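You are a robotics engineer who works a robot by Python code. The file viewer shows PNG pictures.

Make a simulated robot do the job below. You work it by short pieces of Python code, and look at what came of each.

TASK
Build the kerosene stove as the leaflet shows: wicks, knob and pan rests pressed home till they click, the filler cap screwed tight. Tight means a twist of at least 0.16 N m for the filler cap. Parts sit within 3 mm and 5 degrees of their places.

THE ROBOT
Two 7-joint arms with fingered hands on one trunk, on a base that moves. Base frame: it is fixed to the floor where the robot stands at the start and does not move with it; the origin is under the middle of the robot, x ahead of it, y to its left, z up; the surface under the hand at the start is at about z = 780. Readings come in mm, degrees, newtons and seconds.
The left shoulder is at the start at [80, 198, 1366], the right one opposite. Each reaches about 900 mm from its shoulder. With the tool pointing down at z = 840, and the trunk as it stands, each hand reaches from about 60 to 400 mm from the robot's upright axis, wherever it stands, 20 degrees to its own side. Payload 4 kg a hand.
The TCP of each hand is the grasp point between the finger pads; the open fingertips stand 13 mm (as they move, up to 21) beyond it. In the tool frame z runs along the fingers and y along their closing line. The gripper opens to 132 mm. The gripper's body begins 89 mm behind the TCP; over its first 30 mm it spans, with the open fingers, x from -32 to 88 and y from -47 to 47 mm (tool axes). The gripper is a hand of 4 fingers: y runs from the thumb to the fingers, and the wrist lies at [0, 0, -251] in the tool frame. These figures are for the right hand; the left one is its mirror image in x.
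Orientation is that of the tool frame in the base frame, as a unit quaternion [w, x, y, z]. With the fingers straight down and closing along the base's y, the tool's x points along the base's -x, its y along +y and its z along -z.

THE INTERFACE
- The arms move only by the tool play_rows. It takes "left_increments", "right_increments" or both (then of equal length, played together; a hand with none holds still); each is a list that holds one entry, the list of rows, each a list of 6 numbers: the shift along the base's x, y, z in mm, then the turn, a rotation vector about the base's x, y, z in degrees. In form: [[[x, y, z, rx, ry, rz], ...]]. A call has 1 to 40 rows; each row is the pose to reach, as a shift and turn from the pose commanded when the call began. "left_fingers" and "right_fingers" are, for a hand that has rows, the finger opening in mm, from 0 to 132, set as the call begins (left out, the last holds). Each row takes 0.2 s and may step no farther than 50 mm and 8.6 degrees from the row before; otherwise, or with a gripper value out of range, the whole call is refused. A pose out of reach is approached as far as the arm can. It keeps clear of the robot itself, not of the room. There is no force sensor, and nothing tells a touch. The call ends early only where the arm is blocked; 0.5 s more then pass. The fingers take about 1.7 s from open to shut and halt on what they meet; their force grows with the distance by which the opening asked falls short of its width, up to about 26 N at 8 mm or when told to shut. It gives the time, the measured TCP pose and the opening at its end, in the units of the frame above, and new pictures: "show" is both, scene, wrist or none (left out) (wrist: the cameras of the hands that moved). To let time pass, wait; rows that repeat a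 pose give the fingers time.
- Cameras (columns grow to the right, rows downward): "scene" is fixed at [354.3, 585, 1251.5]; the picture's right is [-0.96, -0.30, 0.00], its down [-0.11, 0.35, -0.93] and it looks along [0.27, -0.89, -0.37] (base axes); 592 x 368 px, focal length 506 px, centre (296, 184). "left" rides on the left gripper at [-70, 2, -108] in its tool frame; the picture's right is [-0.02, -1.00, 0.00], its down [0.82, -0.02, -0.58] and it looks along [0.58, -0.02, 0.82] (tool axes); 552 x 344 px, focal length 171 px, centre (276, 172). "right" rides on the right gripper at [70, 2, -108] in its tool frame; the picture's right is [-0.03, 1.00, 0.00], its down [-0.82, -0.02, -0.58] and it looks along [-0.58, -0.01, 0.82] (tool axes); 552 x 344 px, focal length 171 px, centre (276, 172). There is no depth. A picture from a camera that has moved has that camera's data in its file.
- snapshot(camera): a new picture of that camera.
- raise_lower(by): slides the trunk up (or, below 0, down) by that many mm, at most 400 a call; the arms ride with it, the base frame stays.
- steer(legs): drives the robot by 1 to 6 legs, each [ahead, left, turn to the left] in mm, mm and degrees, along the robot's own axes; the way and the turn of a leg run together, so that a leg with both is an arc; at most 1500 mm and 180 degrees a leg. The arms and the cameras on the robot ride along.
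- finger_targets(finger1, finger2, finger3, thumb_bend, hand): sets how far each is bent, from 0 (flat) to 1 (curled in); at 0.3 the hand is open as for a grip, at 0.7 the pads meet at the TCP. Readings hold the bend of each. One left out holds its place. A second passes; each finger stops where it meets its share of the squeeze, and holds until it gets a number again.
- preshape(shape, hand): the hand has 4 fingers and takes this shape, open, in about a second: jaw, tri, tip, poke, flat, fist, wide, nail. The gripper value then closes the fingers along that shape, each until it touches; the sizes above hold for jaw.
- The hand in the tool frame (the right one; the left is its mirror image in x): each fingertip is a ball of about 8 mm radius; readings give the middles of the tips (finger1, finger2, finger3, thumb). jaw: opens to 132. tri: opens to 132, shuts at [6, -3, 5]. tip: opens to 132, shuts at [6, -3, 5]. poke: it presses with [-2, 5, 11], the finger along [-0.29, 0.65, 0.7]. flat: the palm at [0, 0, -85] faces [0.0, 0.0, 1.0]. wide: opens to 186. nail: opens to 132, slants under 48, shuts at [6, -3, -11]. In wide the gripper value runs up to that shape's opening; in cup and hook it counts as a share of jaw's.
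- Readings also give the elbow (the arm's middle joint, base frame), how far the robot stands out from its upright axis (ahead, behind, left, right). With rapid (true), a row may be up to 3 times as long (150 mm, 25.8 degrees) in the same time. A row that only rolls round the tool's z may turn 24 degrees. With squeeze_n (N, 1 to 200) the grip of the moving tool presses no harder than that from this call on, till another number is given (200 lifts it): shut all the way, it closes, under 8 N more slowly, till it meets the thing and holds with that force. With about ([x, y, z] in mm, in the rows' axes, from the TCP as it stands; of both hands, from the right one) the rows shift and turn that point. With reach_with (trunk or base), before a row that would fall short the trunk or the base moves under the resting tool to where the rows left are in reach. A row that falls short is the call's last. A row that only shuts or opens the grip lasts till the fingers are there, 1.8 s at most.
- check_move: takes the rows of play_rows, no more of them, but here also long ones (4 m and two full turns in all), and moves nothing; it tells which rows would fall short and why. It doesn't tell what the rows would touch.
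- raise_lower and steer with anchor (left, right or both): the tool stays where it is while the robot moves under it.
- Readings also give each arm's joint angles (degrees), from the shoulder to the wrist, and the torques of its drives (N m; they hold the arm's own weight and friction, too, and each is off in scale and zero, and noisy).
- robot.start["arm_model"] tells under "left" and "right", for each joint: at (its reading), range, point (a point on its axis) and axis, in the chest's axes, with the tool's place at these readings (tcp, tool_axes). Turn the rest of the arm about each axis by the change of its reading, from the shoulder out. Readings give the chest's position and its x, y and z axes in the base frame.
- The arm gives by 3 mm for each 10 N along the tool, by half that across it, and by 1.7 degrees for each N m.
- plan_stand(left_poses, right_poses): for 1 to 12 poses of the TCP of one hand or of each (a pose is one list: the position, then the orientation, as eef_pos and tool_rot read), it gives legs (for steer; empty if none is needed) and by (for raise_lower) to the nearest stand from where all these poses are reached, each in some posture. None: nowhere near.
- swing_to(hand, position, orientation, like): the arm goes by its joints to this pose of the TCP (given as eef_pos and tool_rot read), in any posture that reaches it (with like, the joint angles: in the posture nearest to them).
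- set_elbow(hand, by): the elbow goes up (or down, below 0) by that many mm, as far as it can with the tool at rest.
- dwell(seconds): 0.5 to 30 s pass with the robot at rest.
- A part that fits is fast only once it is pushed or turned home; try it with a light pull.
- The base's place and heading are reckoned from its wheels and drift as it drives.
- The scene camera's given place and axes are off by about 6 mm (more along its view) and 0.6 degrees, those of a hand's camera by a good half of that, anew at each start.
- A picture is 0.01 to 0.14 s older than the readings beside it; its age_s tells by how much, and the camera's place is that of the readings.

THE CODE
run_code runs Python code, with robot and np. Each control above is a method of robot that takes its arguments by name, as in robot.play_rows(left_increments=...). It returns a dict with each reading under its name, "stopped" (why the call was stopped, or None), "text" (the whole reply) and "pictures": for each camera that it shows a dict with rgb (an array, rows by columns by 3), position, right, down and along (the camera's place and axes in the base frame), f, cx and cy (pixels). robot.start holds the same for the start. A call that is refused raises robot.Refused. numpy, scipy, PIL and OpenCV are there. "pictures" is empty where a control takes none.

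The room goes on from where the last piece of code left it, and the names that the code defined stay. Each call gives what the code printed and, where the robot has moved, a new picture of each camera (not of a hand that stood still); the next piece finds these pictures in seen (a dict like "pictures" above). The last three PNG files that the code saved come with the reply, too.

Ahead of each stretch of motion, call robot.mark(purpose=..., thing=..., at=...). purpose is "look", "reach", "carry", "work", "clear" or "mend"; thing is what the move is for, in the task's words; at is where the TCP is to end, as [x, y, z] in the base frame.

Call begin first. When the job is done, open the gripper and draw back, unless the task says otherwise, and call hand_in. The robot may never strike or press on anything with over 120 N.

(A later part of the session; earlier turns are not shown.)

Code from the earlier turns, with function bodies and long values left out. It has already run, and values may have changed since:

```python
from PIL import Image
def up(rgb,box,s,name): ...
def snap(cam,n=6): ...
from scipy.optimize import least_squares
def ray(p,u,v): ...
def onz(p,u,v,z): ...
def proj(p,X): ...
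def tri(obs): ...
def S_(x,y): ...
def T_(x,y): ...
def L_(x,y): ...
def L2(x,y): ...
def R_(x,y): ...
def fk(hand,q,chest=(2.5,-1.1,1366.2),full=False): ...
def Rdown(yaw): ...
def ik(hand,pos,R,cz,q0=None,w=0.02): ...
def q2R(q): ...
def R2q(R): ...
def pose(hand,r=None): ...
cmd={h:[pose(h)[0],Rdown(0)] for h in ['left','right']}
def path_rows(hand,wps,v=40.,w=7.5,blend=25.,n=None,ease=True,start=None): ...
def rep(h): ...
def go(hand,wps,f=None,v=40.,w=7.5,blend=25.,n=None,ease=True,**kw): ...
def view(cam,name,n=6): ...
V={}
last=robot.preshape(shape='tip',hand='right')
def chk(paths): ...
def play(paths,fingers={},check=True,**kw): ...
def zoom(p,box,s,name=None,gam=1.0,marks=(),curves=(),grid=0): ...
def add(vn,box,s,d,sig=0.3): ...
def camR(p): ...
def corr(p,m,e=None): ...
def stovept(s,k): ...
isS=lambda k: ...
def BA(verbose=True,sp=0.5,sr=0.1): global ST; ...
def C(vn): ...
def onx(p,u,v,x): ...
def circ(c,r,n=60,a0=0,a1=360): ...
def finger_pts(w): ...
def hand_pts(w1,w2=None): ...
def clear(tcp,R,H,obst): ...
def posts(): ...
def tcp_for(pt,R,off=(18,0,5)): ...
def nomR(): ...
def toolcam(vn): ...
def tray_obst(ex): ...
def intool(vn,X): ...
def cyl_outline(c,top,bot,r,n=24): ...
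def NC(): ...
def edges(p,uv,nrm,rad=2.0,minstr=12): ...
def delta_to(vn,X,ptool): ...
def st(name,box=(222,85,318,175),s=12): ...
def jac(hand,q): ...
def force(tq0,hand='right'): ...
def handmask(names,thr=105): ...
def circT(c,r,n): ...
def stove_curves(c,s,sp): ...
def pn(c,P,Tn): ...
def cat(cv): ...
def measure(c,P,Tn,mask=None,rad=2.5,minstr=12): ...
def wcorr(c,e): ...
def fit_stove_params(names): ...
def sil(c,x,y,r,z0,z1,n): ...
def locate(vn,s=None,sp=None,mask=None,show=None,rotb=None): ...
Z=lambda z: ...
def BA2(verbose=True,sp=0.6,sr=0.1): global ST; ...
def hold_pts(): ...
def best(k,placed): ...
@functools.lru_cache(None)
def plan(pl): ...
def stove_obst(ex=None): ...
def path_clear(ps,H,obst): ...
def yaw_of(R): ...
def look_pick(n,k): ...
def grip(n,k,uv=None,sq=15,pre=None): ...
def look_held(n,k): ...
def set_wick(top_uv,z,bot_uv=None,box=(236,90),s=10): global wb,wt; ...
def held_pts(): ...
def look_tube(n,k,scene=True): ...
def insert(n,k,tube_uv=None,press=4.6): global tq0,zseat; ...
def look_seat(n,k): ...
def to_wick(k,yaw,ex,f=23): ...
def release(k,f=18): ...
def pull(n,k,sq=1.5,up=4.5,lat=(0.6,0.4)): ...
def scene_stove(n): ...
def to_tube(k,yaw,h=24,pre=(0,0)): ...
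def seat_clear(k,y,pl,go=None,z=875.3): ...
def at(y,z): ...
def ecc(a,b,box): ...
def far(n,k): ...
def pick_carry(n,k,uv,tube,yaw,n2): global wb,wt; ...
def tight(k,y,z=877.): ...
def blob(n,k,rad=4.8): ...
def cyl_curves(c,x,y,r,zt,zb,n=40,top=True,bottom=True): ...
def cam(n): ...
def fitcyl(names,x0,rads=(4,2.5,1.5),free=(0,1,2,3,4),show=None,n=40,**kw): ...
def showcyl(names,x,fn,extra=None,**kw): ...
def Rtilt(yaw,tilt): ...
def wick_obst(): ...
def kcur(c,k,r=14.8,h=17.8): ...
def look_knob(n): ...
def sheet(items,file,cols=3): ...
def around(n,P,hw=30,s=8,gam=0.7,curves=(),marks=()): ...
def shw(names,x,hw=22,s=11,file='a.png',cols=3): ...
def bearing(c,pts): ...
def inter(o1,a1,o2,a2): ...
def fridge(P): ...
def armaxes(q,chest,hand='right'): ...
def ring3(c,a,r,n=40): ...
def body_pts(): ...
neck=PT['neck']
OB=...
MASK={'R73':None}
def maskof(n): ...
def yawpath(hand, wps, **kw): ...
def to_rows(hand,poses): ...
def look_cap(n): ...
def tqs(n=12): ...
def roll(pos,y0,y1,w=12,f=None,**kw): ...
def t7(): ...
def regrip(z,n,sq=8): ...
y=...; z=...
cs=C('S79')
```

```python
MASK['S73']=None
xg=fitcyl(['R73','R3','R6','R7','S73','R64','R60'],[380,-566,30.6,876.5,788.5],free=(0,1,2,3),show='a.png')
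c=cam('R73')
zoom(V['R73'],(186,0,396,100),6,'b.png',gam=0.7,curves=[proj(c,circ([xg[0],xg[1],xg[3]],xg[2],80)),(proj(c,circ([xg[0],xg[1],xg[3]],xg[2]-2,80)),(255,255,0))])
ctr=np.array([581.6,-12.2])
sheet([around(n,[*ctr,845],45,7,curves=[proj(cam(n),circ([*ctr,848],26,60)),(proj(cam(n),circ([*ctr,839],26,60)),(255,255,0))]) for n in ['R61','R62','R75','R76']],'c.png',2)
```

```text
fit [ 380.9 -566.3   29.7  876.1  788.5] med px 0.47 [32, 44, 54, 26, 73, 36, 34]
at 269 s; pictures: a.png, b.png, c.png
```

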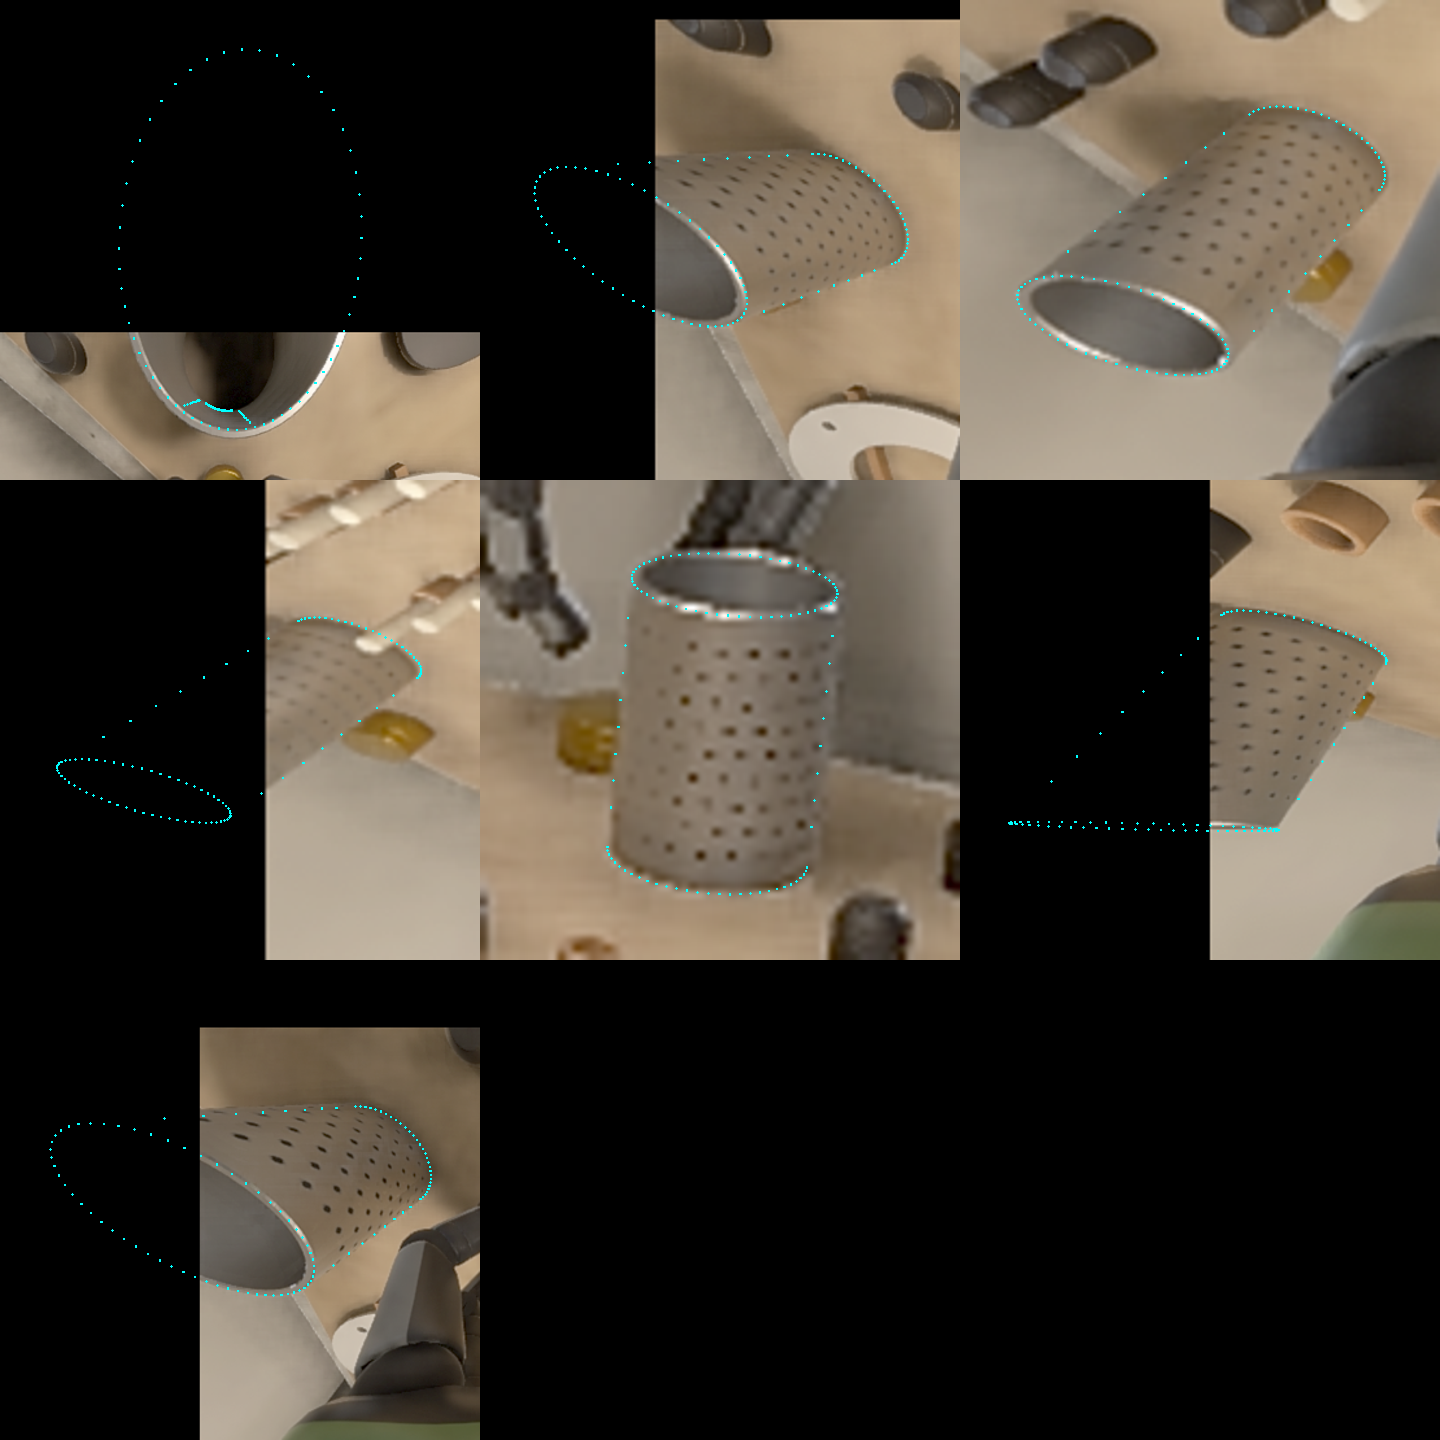

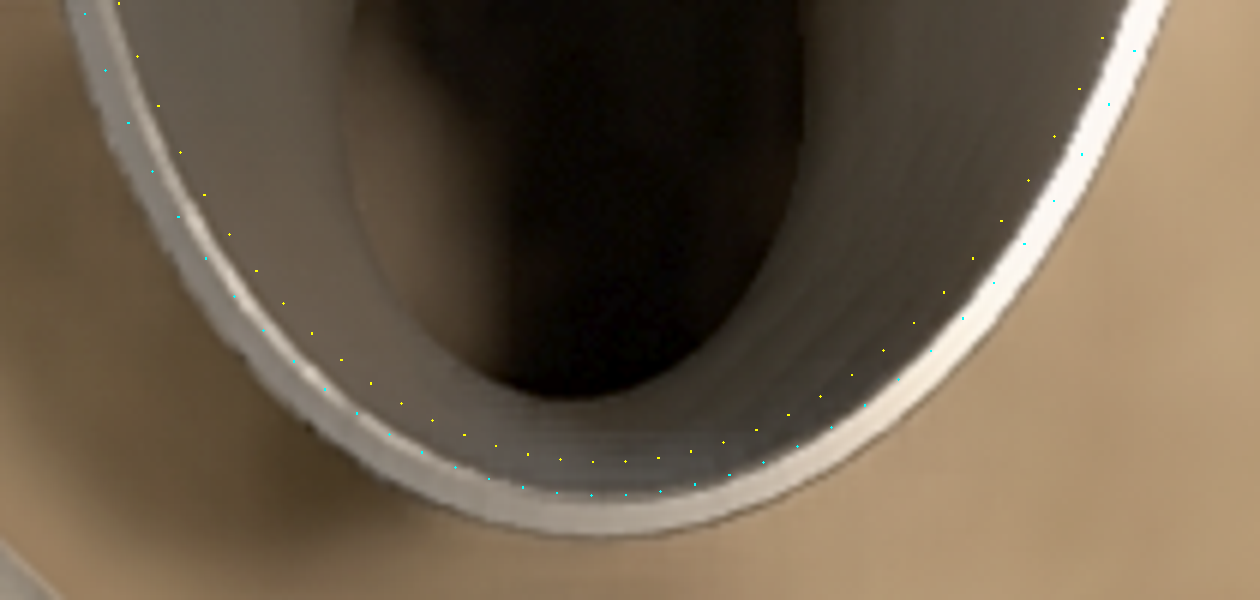

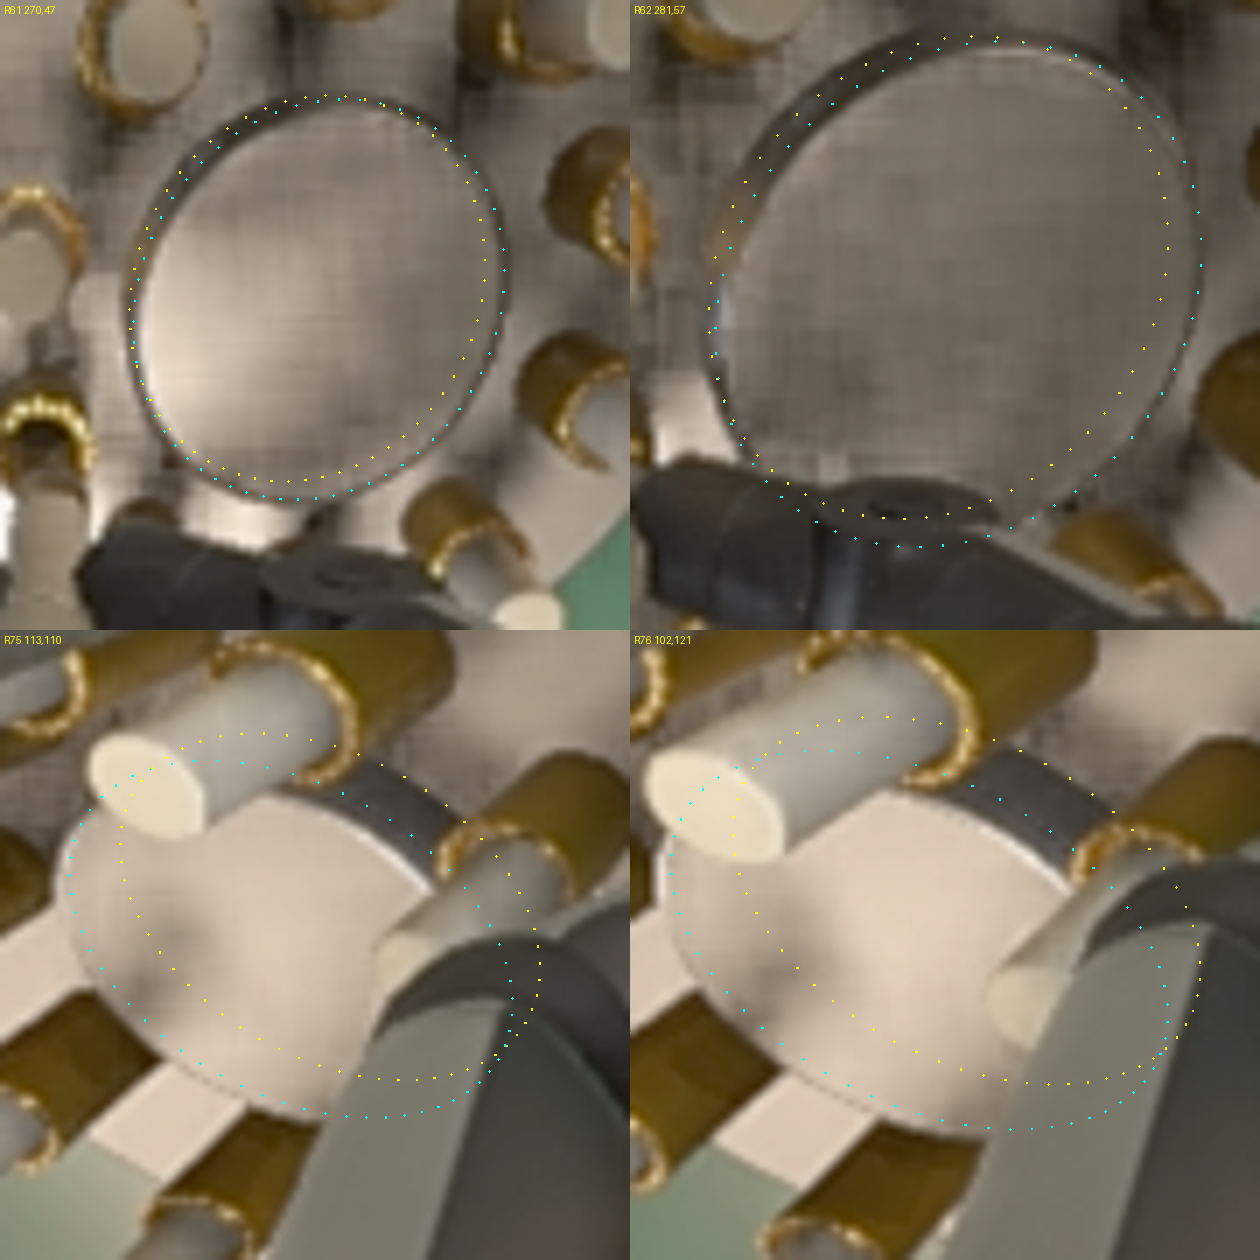

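```python
robot.mark(purpose='clear',thing='filler cap',at=list(cmd['right'][0]))
go('right',[(cmd['right'][0],None)],f=34,n=1)
if last['right_gripper_width']<26: go('right',[(cmd['right'][0],None)],n=1)
ps=yawpath('right',[([552.3,-120,900],104),([530,-190,935],88)],v=35,blend=15)
H=np.vstack([hand_pts(34),body_pts()]); print(path_clear(ps,H,OB))
ps=yawpath('right',[([552.3,-120,900],104),([530,-190,935],88),([395,-520,935],20),([380,-566.3,905],17)],v=42,blend=20)
H=np.vstack([hand_pts(76),body_pts()]); OT=[(380,-566,876.5,31),(561.4,-375.3,885.5,53)]
print(len(ps),path_clear(ps,H,OB),path_clear(ps,H,OT))
```

```text
right t=270.3 pos [ 553.3 -118.8  847. ] err [ 1.  -0.  -0.4] roterr [-0.18, 0.14, 0.06] w 35.2
12.5
16 8.0 21.7
at 270 s; pictures: scene, right
```

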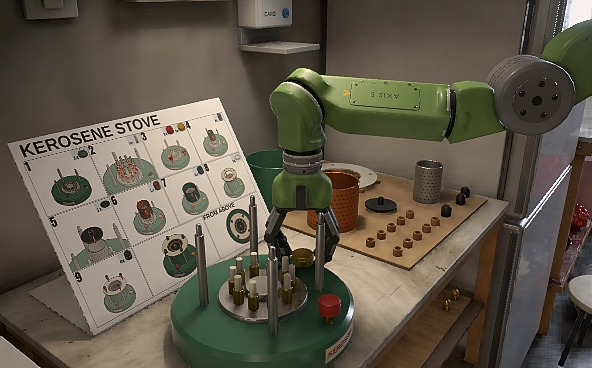

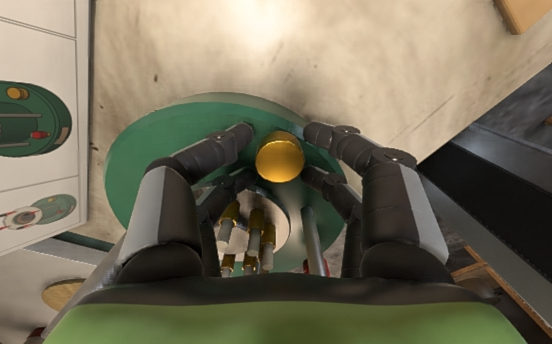

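```python
robot.mark(purpose='reach',thing='inner sleeve',at=[380,-566.3,905])
play({'right':ps},{'right':76})
view('right','R91'); view('scene','S91'); MASK['R91']=None
def tool_from(n):
    c=cam(n); Rt=camR(c)@camR(NC()).T; return c['position']-Rt@NC()['position'],Rt
print(tool_from('R91')[0])
c=cam('R91')
zoom(V['R91'],(186,60,366,230),6,'a.png',gam=0.7,curves=[proj(c,cat(cyl_curves(c,380,-566.3,31,876.3,788.5))[0]),(proj(c,circ([380,-566.3,876.3],28.6,60)),(255,255,0))])
```

```text
right t=274.7 pos [ 381.2 -565.7  905.1] err [1.2 0.6 0.1] roterr [0.13, -0.1, -0.09] w 75.1
[ 381.4 -565.3  906.1]
at 275 s; pictures: scene, right, a.png
```

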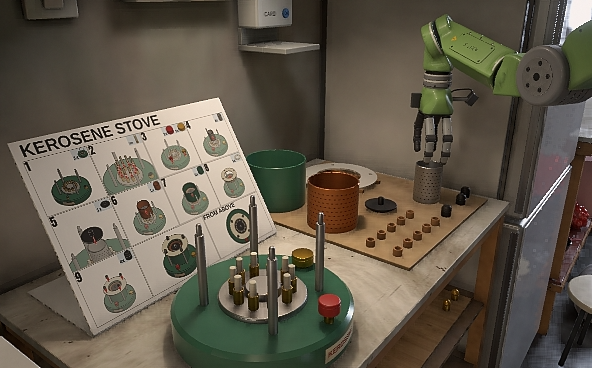

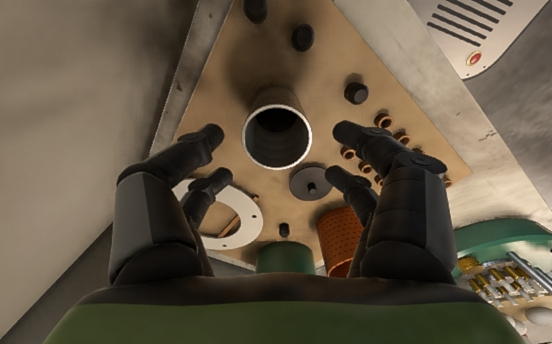

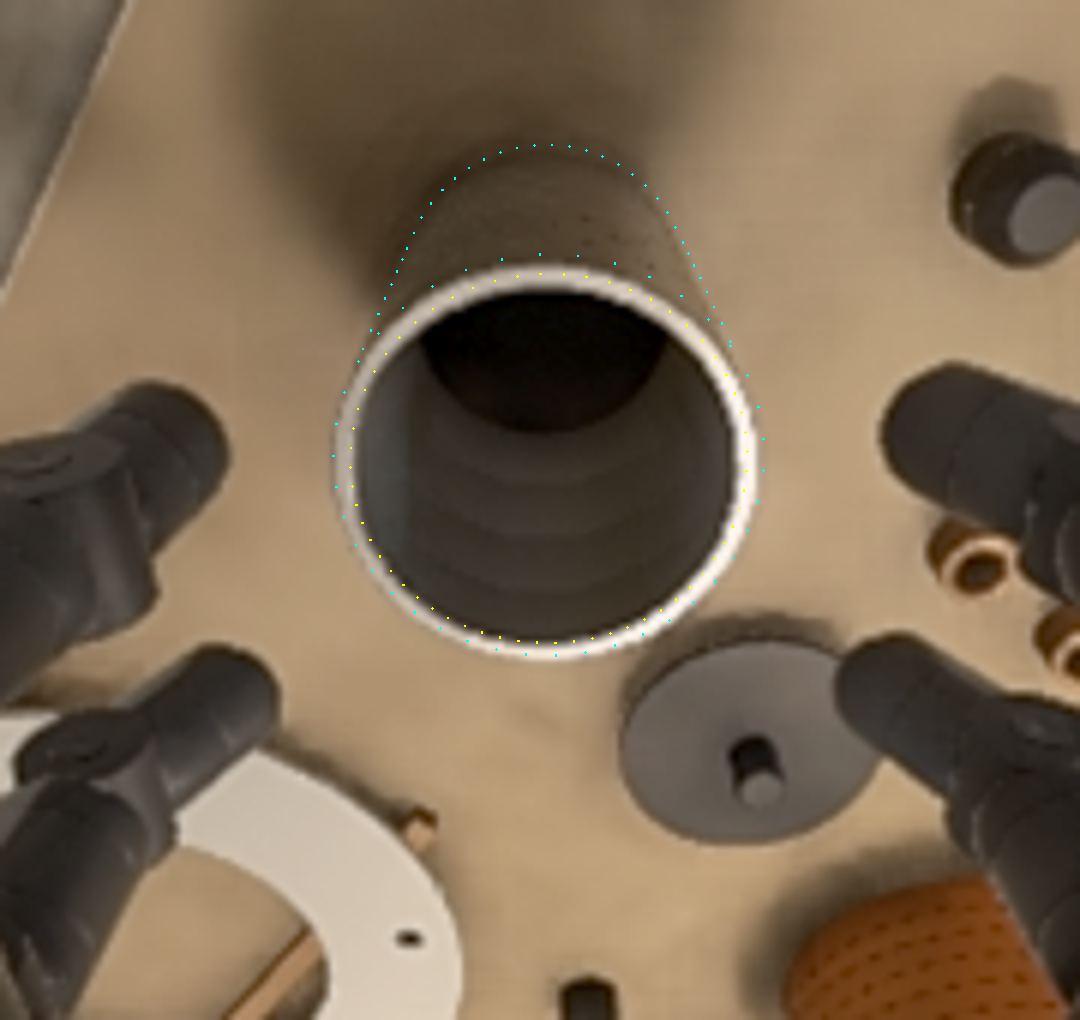

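```python
def fit_ring(n,x0,r,z,rads=(3,2,1.2),mask=None,free=(0,1,2),sel=None,c=None,minstr=10):
    c=c or cam(n); x=np.array([x0[0],x0[1],r,z],float); free=list(free)
    for rad in rads:
        P,T=circT(np.array([x[0],x[1],x[3]]),x[2],80); m,nn,ok=measure(c,P,T,mask,rad,minstr)
        if sel is not None: ok&=sel(P)
        def f(d):
            y=x.copy(); y[free]+=d
            return ((proj(c,circT(np.array([y[0],y[1],y[3]]),y[2],80)[0])-m)*nn).sum(1)[ok]/0.4
        o=least_squares(f,np.zeros(len(free)),loss='cauchy'); x[free]+=o.x
    print('ring',n,x,'n',ok.sum(),'med',round(np.median(np.abs(o.fun))*.4,2)); return x
xo=fit_ring('R91',(381.3,-566.5),30.5,876.3,rads=(1.2,1)); xi=fit_ring('R91',(381.3,-566.5),27.7,876.3,rads=(1.2,1))
tg=np.array([xo[0]-1.2,xo[1]-0.8,866])
go('right',[(tg,None)],v=20)
go('right',[(tg,None)],f=0,n=1,squeeze_n=12)
view('right','R92'); view('scene','S92'); MASK['R92']=None
print(last['right_fingertips'])
nc=NC()
zoom(V['R92'],(186,60,366,230),6,'a.png',gam=0.7,curves=[proj(nc,circ([0,0,-10],30.3,60)),(proj(nc,circ([0,0,-10],27.7,60)),(255,255,0)),(proj(nc,circ([0,0,78],30.3,60)),(255,0,255))])
```

```text
ring R91 [ 381.2 -566.4   30.5  876.3] n 79 med 0.19
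ring R91 [ 381.2 -566.6   28.1  876.3] n 80 med 0.1
right t=275.9 pos [ 380.5 -567.9  866.2] err [ 0.5 -0.7  0.2] roterr [0.13, -0.1, -0.09] w 75.1
right t=277.8 pos [ 380.4 -567.8  866. ] err [ 0.4 -0.6  0. ] roterr [0.13, -0.1, -0.09] w 47.3
[[18.2, 32.0, 4.7], [-18.2, 30.5, 5.3], [-18.6, -29.3, 4.7], [19.4, -31.8, 5.2]]
at 278 s; pictures: scene, right, a.png
```

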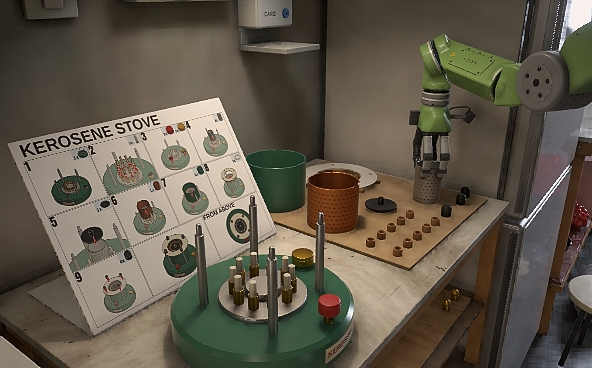

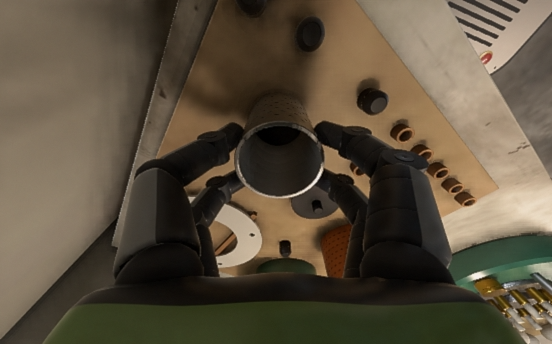

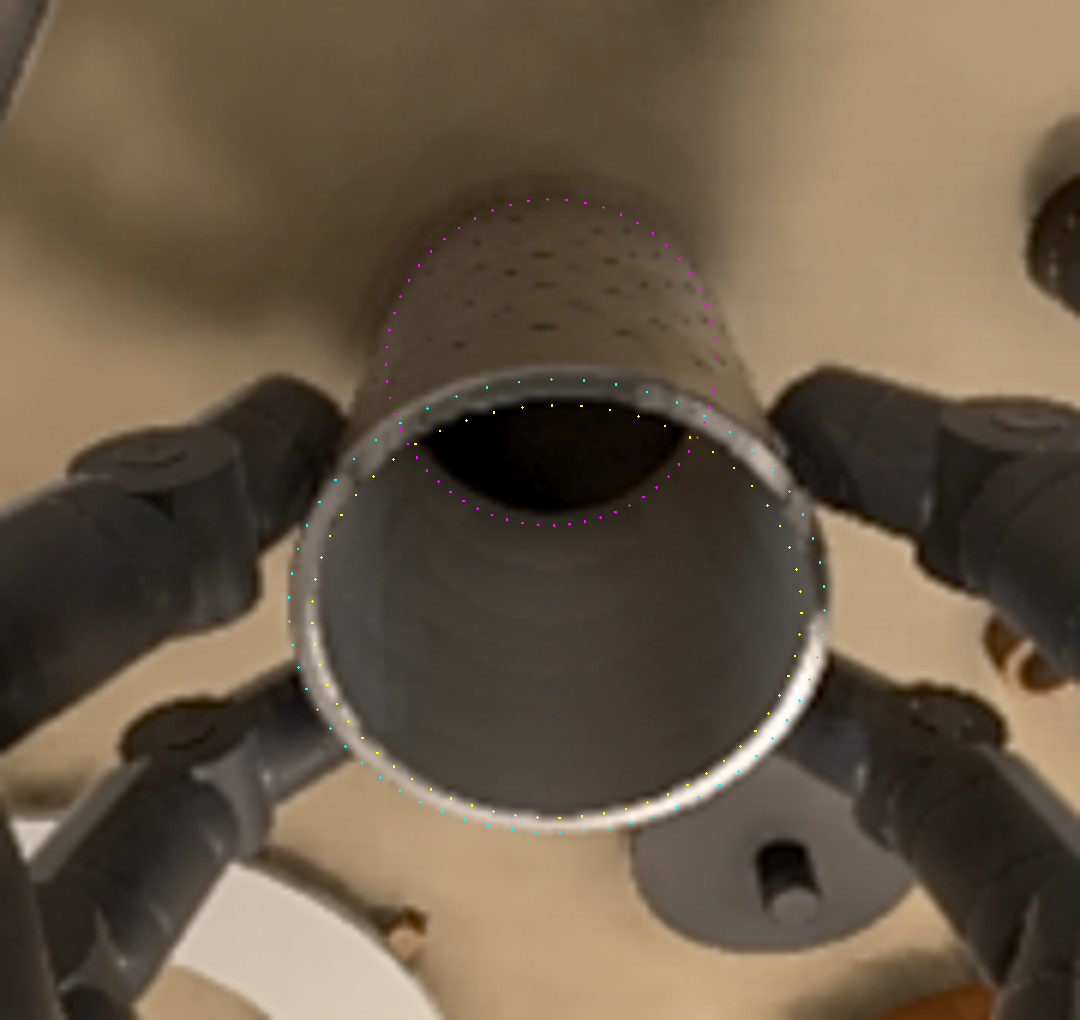

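```python
def tube_pts(r,z0,z1,n=24,k=5,c=(0,0)):
    return np.vstack([np.c_[circ([c[0],c[1],z],r,n),np.zeros(n)] for z in np.linspace(z0,z1,k)])
OB=OB+[(neck[0],neck[1],851,17)]
OT=[(561.4,-375.3,885.5,53)]
tg=np.array([581.0,-12.5,963])
ps=path_rows('right',[(np.array([380,-567.2,900.]),None),(np.array([420,-480,978.]),None),(np.array([552,-120,978.]),None),(np.array([581,-12.5,976.]),None),(tg,None)],v=40,blend=18)
H=np.vstack([hand_pts(47),body_pts(),tube_pts(30.5,-10,78)])
print(len(ps),path_clear(ps,H,OB),path_clear(ps,H,OT))
robot.mark(purpose='carry',thing='inner sleeve',at=list(tg))
if path_clear(ps,H,OB)>5:
    play({'right':ps})
    view('right','R93'); view('scene','S93'); tq0=np.array(last['right_joint torques'])
```

```text
19 7.9 19.6
right t=282.8 pos [581.5 -12.9 963.3] err [ 0.5 -0.4  0.3] roterr [0.02, -0.11, -0.09] w 47.2
at 283 s; pictures: scene, right
```

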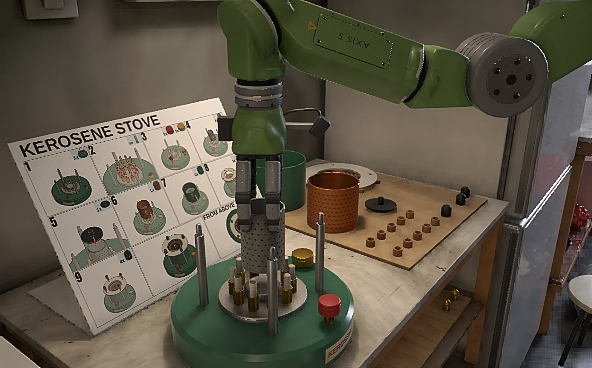

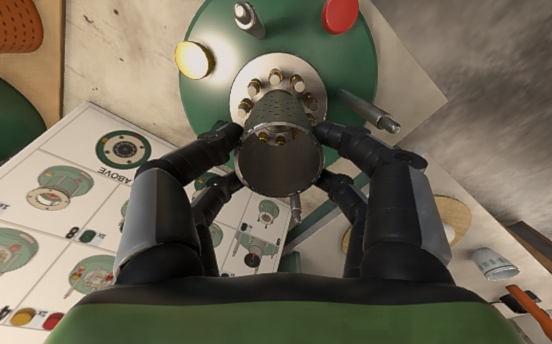

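```python
import cv2
def toolmask(H,grow=3):
    nc=NC(); M=np.zeros((344,552),np.uint8)
    for x,y,z,r in H:
        P=np.array([[x,y,z]]); d=(P[0]-nc['position'])@nc['along']
        if d<8: continue
        uv=proj(nc,P)[0]; cv2.circle(M,(int(uv[0]),int(uv[1])),int(r*171/d*1.25+grow),1,-1)
    M[268:]=1
    return M>0
def dense(w):
    out=[]
    for x in (18,-18):
        F=finger_pts(w); F=np.array([np.interp(np.linspace(0,len(F)-1,60),np.arange(len(F)),F[:,k]) for k in range(3)]).T
        for s in (1,-1): out.append(np.c_[np.full(len(F),x),s*F[:,0],F[:,1],F[:,2]])
    return np.vstack(out)
def heldmask(w,r,z0,z1,c=(0,0)):
    M=toolmask(dense(w)).astype(np.uint8)
    if r:
        uv=proj(NC(),tube_pts(r+2,z0,z1,40,2,c)[:,:3]); cv2.fillConvexPoly(M,cv2.convexHull(uv.astype(np.int32)),1)
    return M>0
MS=heldmask(47,30.5,-10,78)
def look_sleeve(n,r=30.5,z0=-10.3,z1=77.5,M=None,off=(0.5,0.3),box=(206,50,346,200),sbox=(220,190,310,320)):
    p,Rt,c=locate(n,mask=M); cs=C('S'+n[1:])
    top=p+Rt@[*off,z0]; bot=p+Rt@[*off,z1]; print('top',top,'bot',bot,force(tq0))
    zoom(V[n],box,1000/(box[3]-box[1]),'a.png',gam=0.7,curves=[proj(c,cat(cyl_curves(c,*ctr,r,top[2],bot[2]))[0]),(proj(c,circ([*ctr,bot[2]],r-2.4,60)),(255,0,255))])
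    zoom(V['S'+n[1:]],sbox,1000/(sbox[3]-sbox[1]),'b.png',gam=0.7,curves=[proj(cs,cat(cyl_curves(cs,*ctr,r,top[2],bot[2]))[0])])
    return p,Rt,c
look_sleeve('R93',M=MS)
im=V['R93']['rgb'].copy(); im[MS]=im[MS]//2; Image.fromarray(im.astype(np.uint8)).save('c.png')
```

```text
R93 e [-0.11  1.17 -0.79 -0.36 -0.04 -0.01] n 139 med 0.13 tool [580.84 -12.51 964.24] tool-cmd [-0.16 -0.01  1.24]
top [580.2 -12.3 974.5] bot [580.5 -12.6 886.7] (array([0., 0., 0.]), -0.0)
at 283 s; pictures: a.png, b.png, c.png
```

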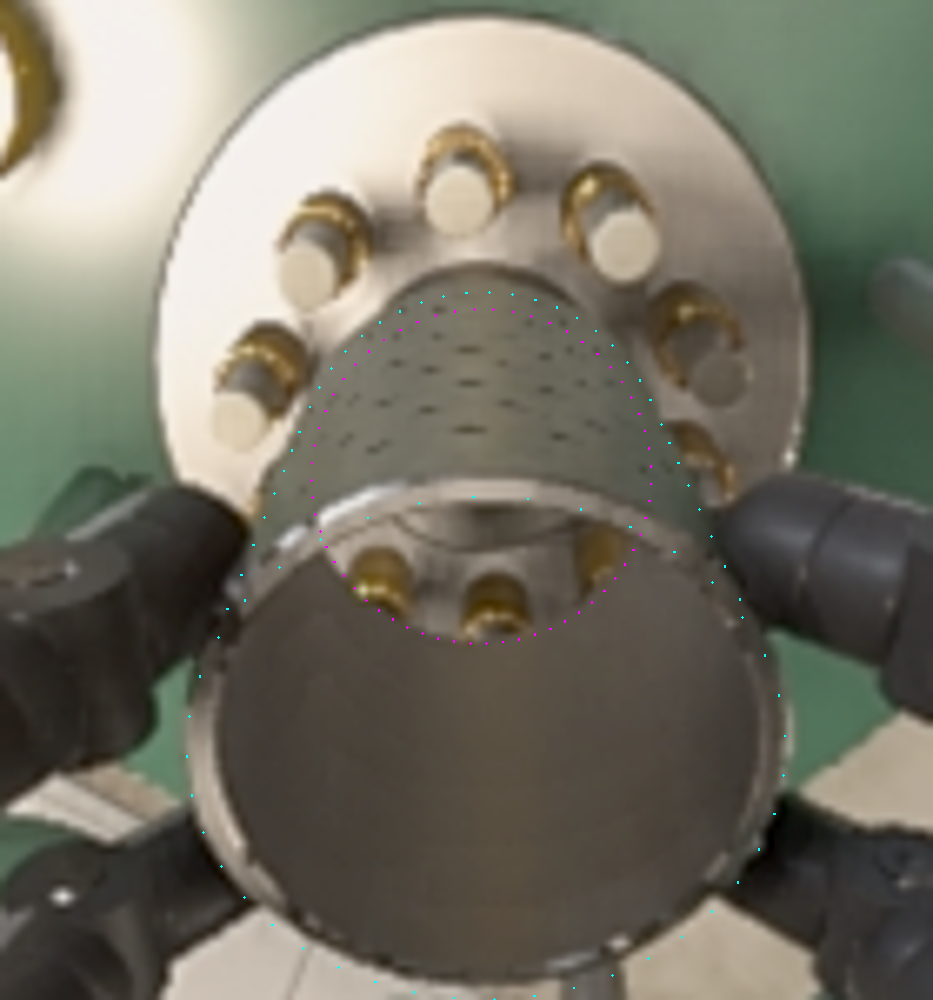

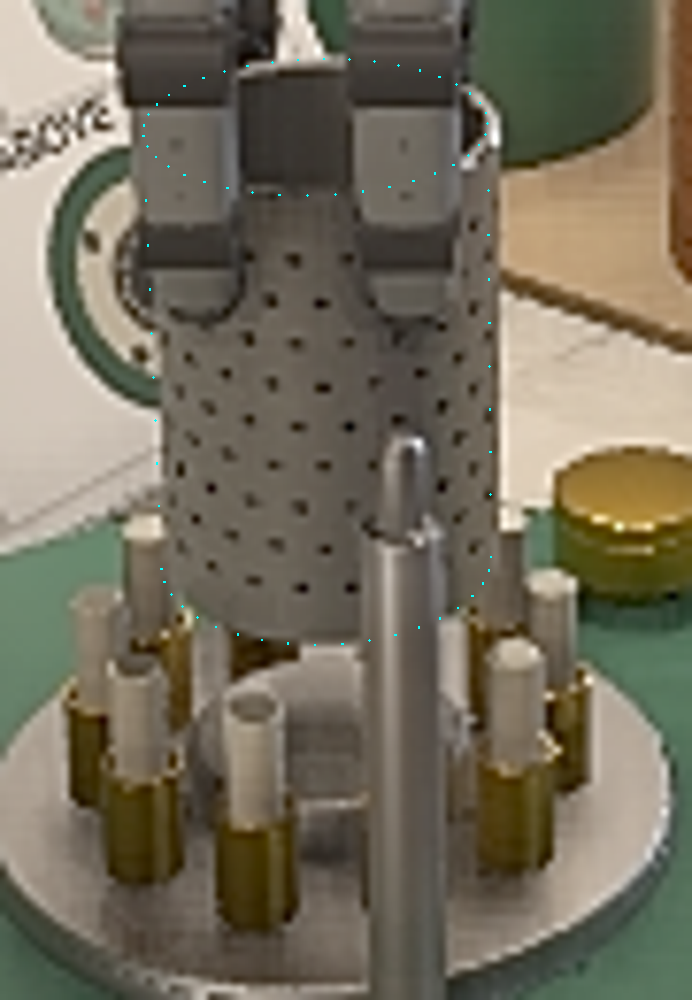

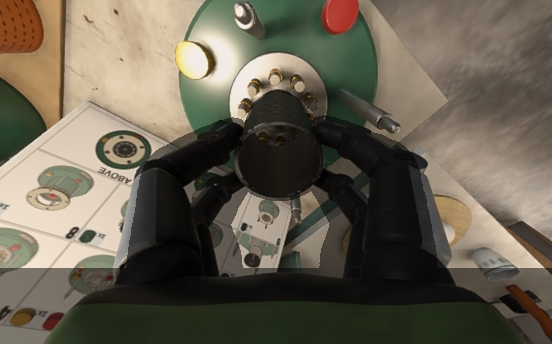

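```python
robot.mark(purpose='carry',thing='inner sleeve',at=[582.0,-12.1,915])
go('right',[(np.array([582.0,-12.1,955]),None),(np.array([582.0,-12.1,921]),None)],v=9,blend=4)
view('right','R94'); view('scene','S94'); look_sleeve('R94',M=MS,sbox=(220,210,310,340));
```

```text
right t=284.7 pos [583.3 -12.9 922.2] err [ 1.3 -0.8  1.2] roterr [0.0, 0.0, -0.09] w 46.7
R94 e [-0.49 -0.39  0.76 -0.05  0.01 -0.08] n 134 med 0.12 tool [582.71 -12.38 921.66] tool-cmd [ 0.71 -0.28  0.66]
top [582.1 -12.2 932. ] bot [582.4 -12.2 844.2] (array([ 1.2,  0.9, -0.9]), 0.42240230961556835)
at 285 s; pictures: scene, right, a.png, b.png
```

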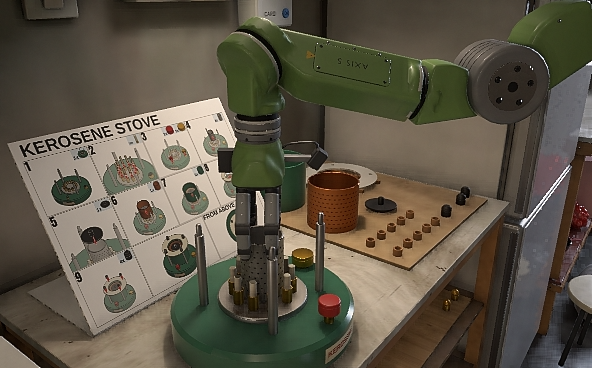

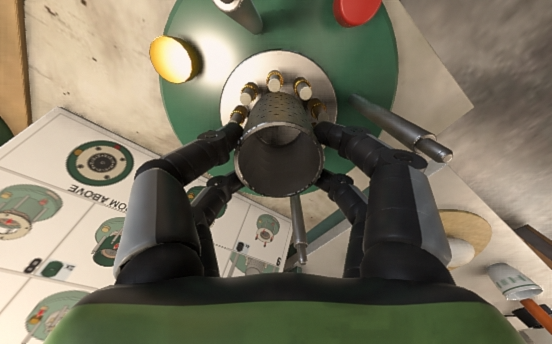

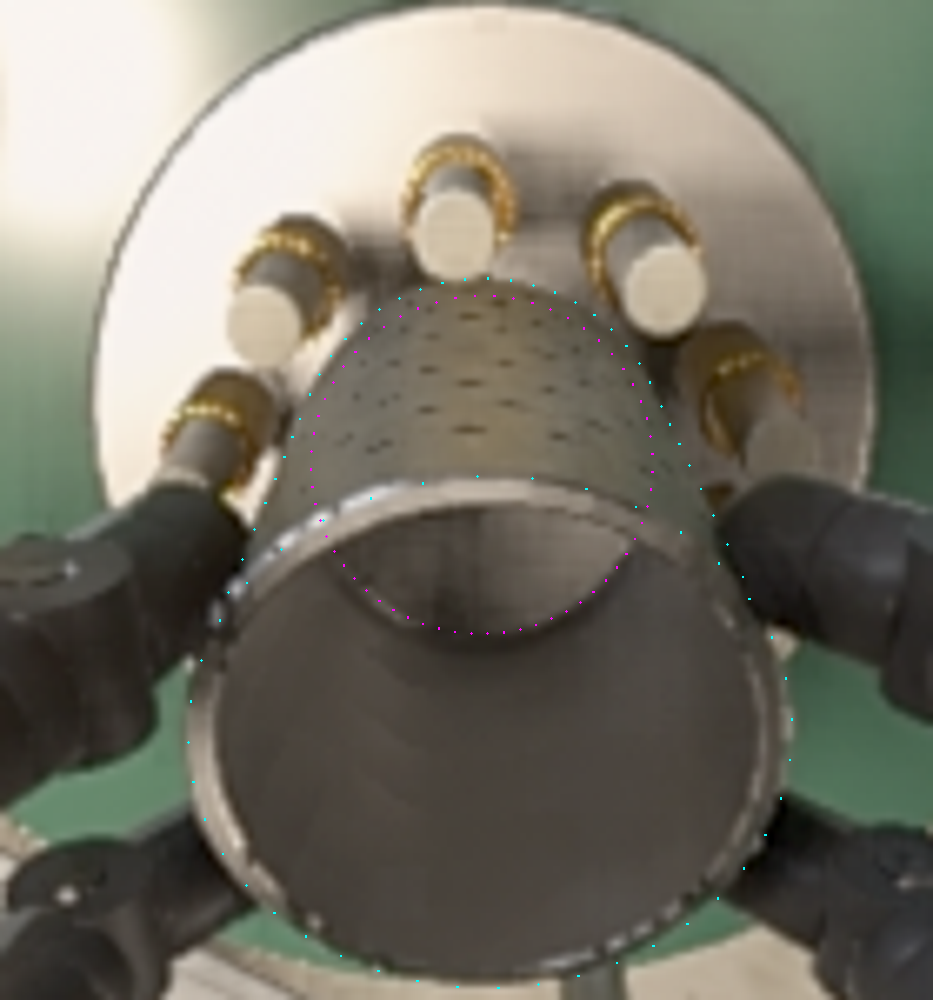

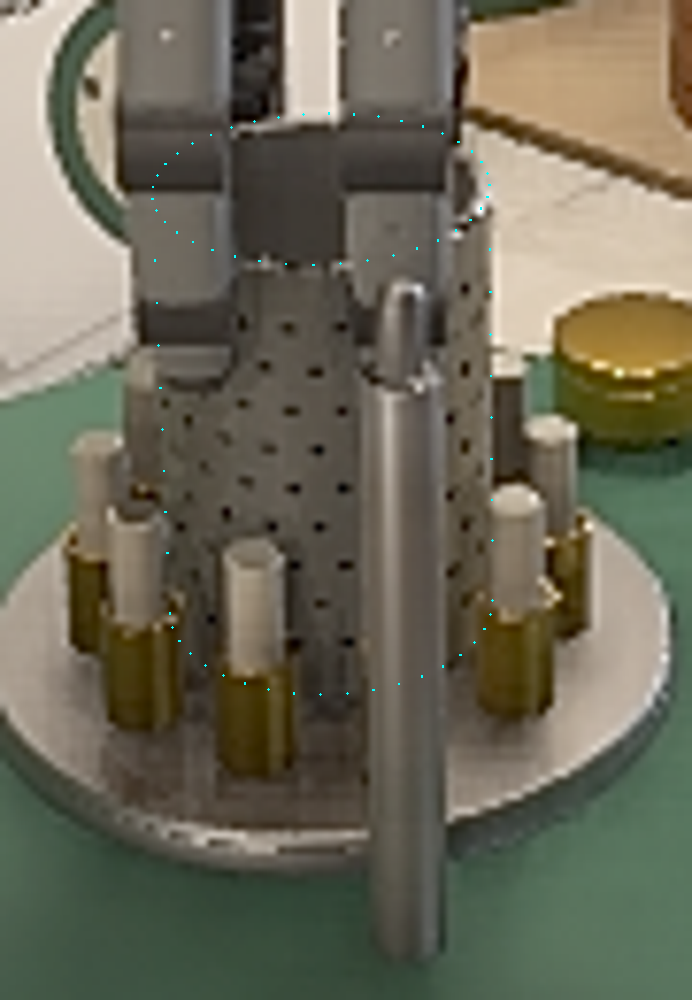

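```python
go('right',[(np.array([581.7,-12.1,914.0]),None)],v=4)
view('right','R95'); view('scene','S95'); look_sleeve('R95',M=MS,sbox=(220,210,310,340));
dg=np.array([475,-483,800.])
sheet([around(n,dg,hw,480/(2*hw)) for n,hw in [('R91',30),('R92',30),('S91',22),('S73',22),('R7',30),('R73',60)]],'c.png',3)
```

```text
right t=286.0 pos [583.  -12.4 915. ] err [ 1.3 -0.3  1. ] roterr [0.02, -0.11, -0.09] w 46.5
R95 e [-0.48 -0.02 -1.07 -0.1  -0.08  0.01] n 136 med 0.12 tool [582.34 -12.65 916.46] tool-cmd [ 0.64 -0.55  2.46]
top [581.7 -12.5 926.8] bot [582.2 -12.5 839. ] (array([0.9, 1.4, 2.7]), 3.8486924688916933)
at 286 s; pictures: scene, right, a.png, b.png, c.png
```

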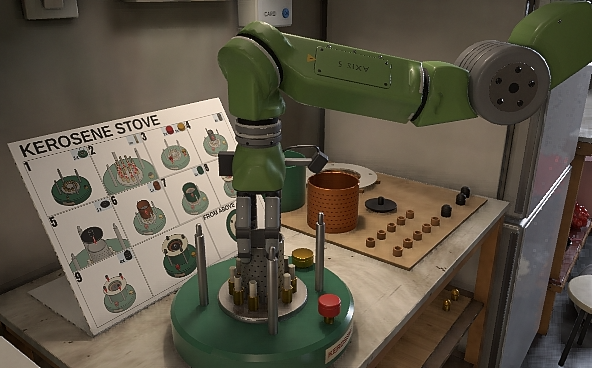

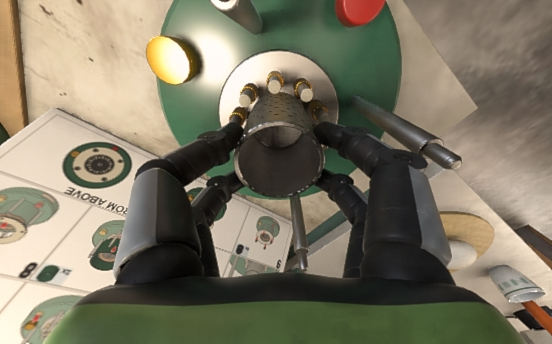

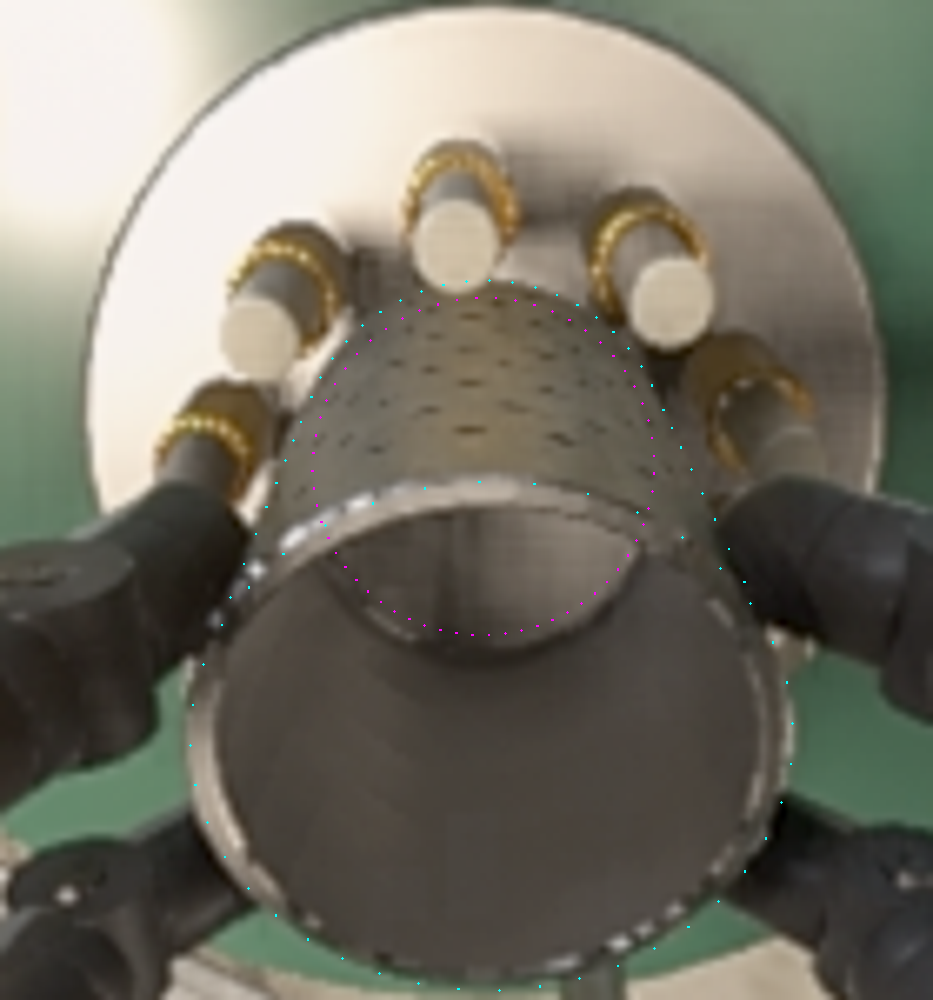

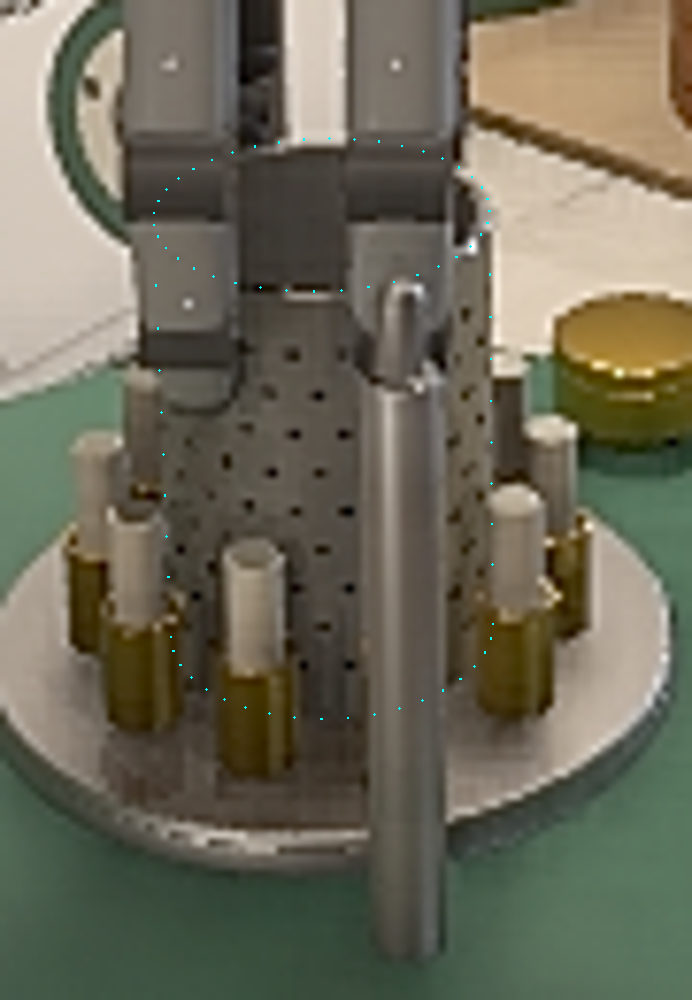

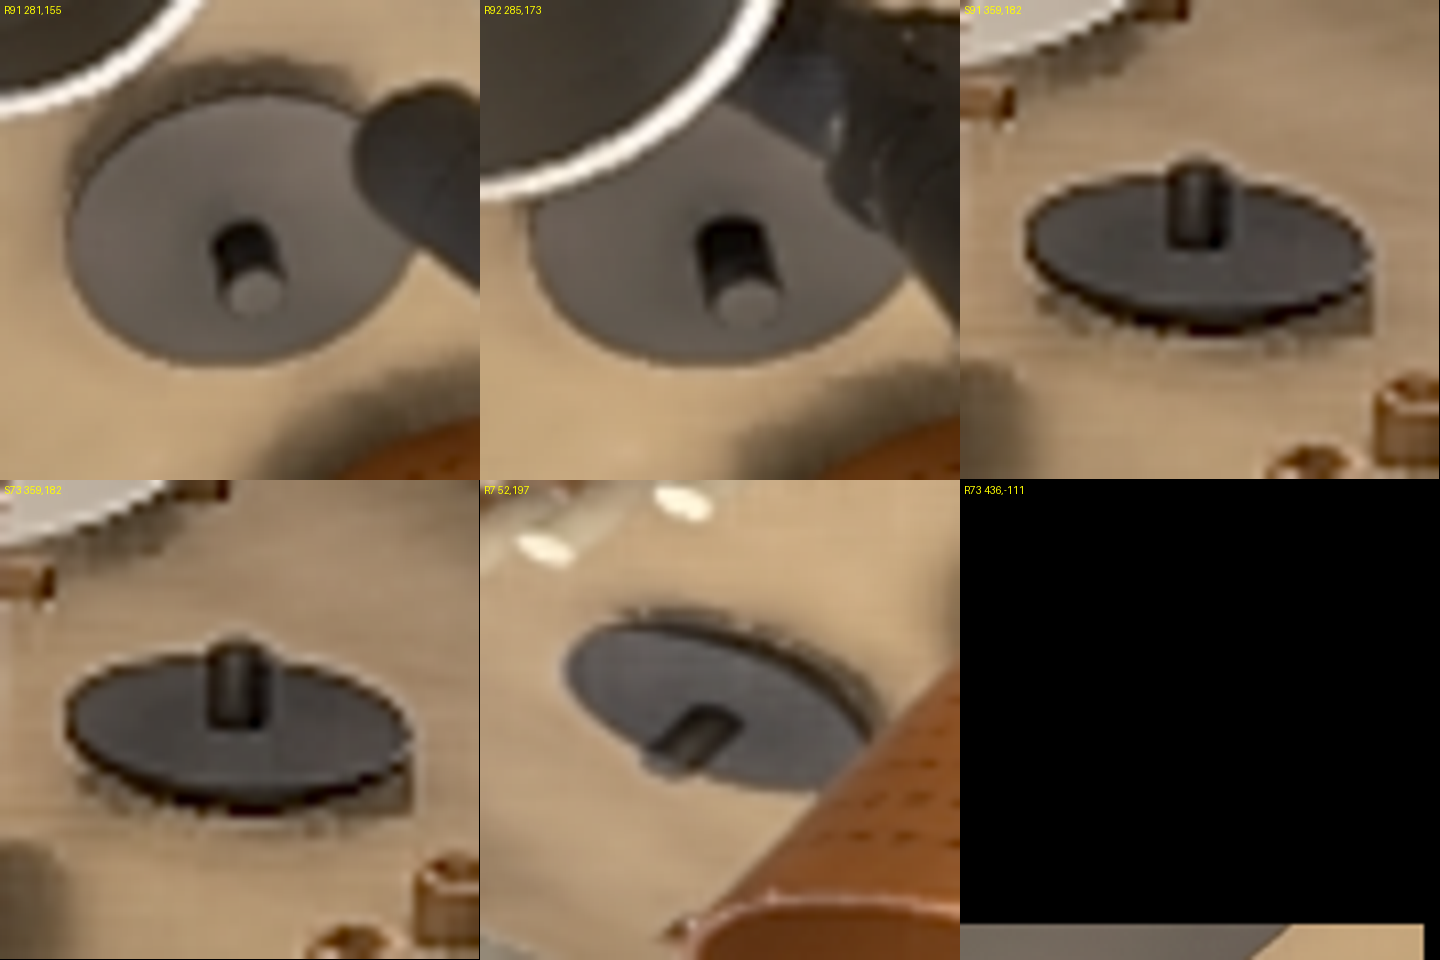

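```python
MASK['R91']=heldmask(76,0,0,0); MASK['R92']=MS
xd=fitcyl(['R91','S91','R7','R92','R73'],[476,-481,37,801,797.5],rads=(3,2,1.2),free=(0,1,2,3),bottom=False)
xk=fitcyl(['R91','S91','R7','R92'],[xd[0],xd[1],6.5,819,xd[3]],rads=(2,1.5,1.2),free=(0,1,2,3))
sheet([around(n,dg,hw,480/(2*hw),curves=[proj(cam(n),circ([xd[0],xd[1],xd[3]],xd[2],60)),(proj(cam(n),cat(cyl_curves(cam(n),*xk))[0]),(255,255,0)),(proj(cam(n),circ([xd[0],xd[1],788.5],27,40)),(255,0,255))]) for n,hw in [('R91',30),('R92',30),('S91',22),('R7',30),('R61',30),('R62',30)]],'c.png',3)
```

```text
fit [ 475.1 -482.    35.7  799.7  797.5] med px 0.19 [36, 51, 48, 23, 4]
fit [ 475.  -481.8    5.7  815.4  799.7] med px 0.22 [76, 60, 70, 52]
at 286 s; pictures: c.png
```

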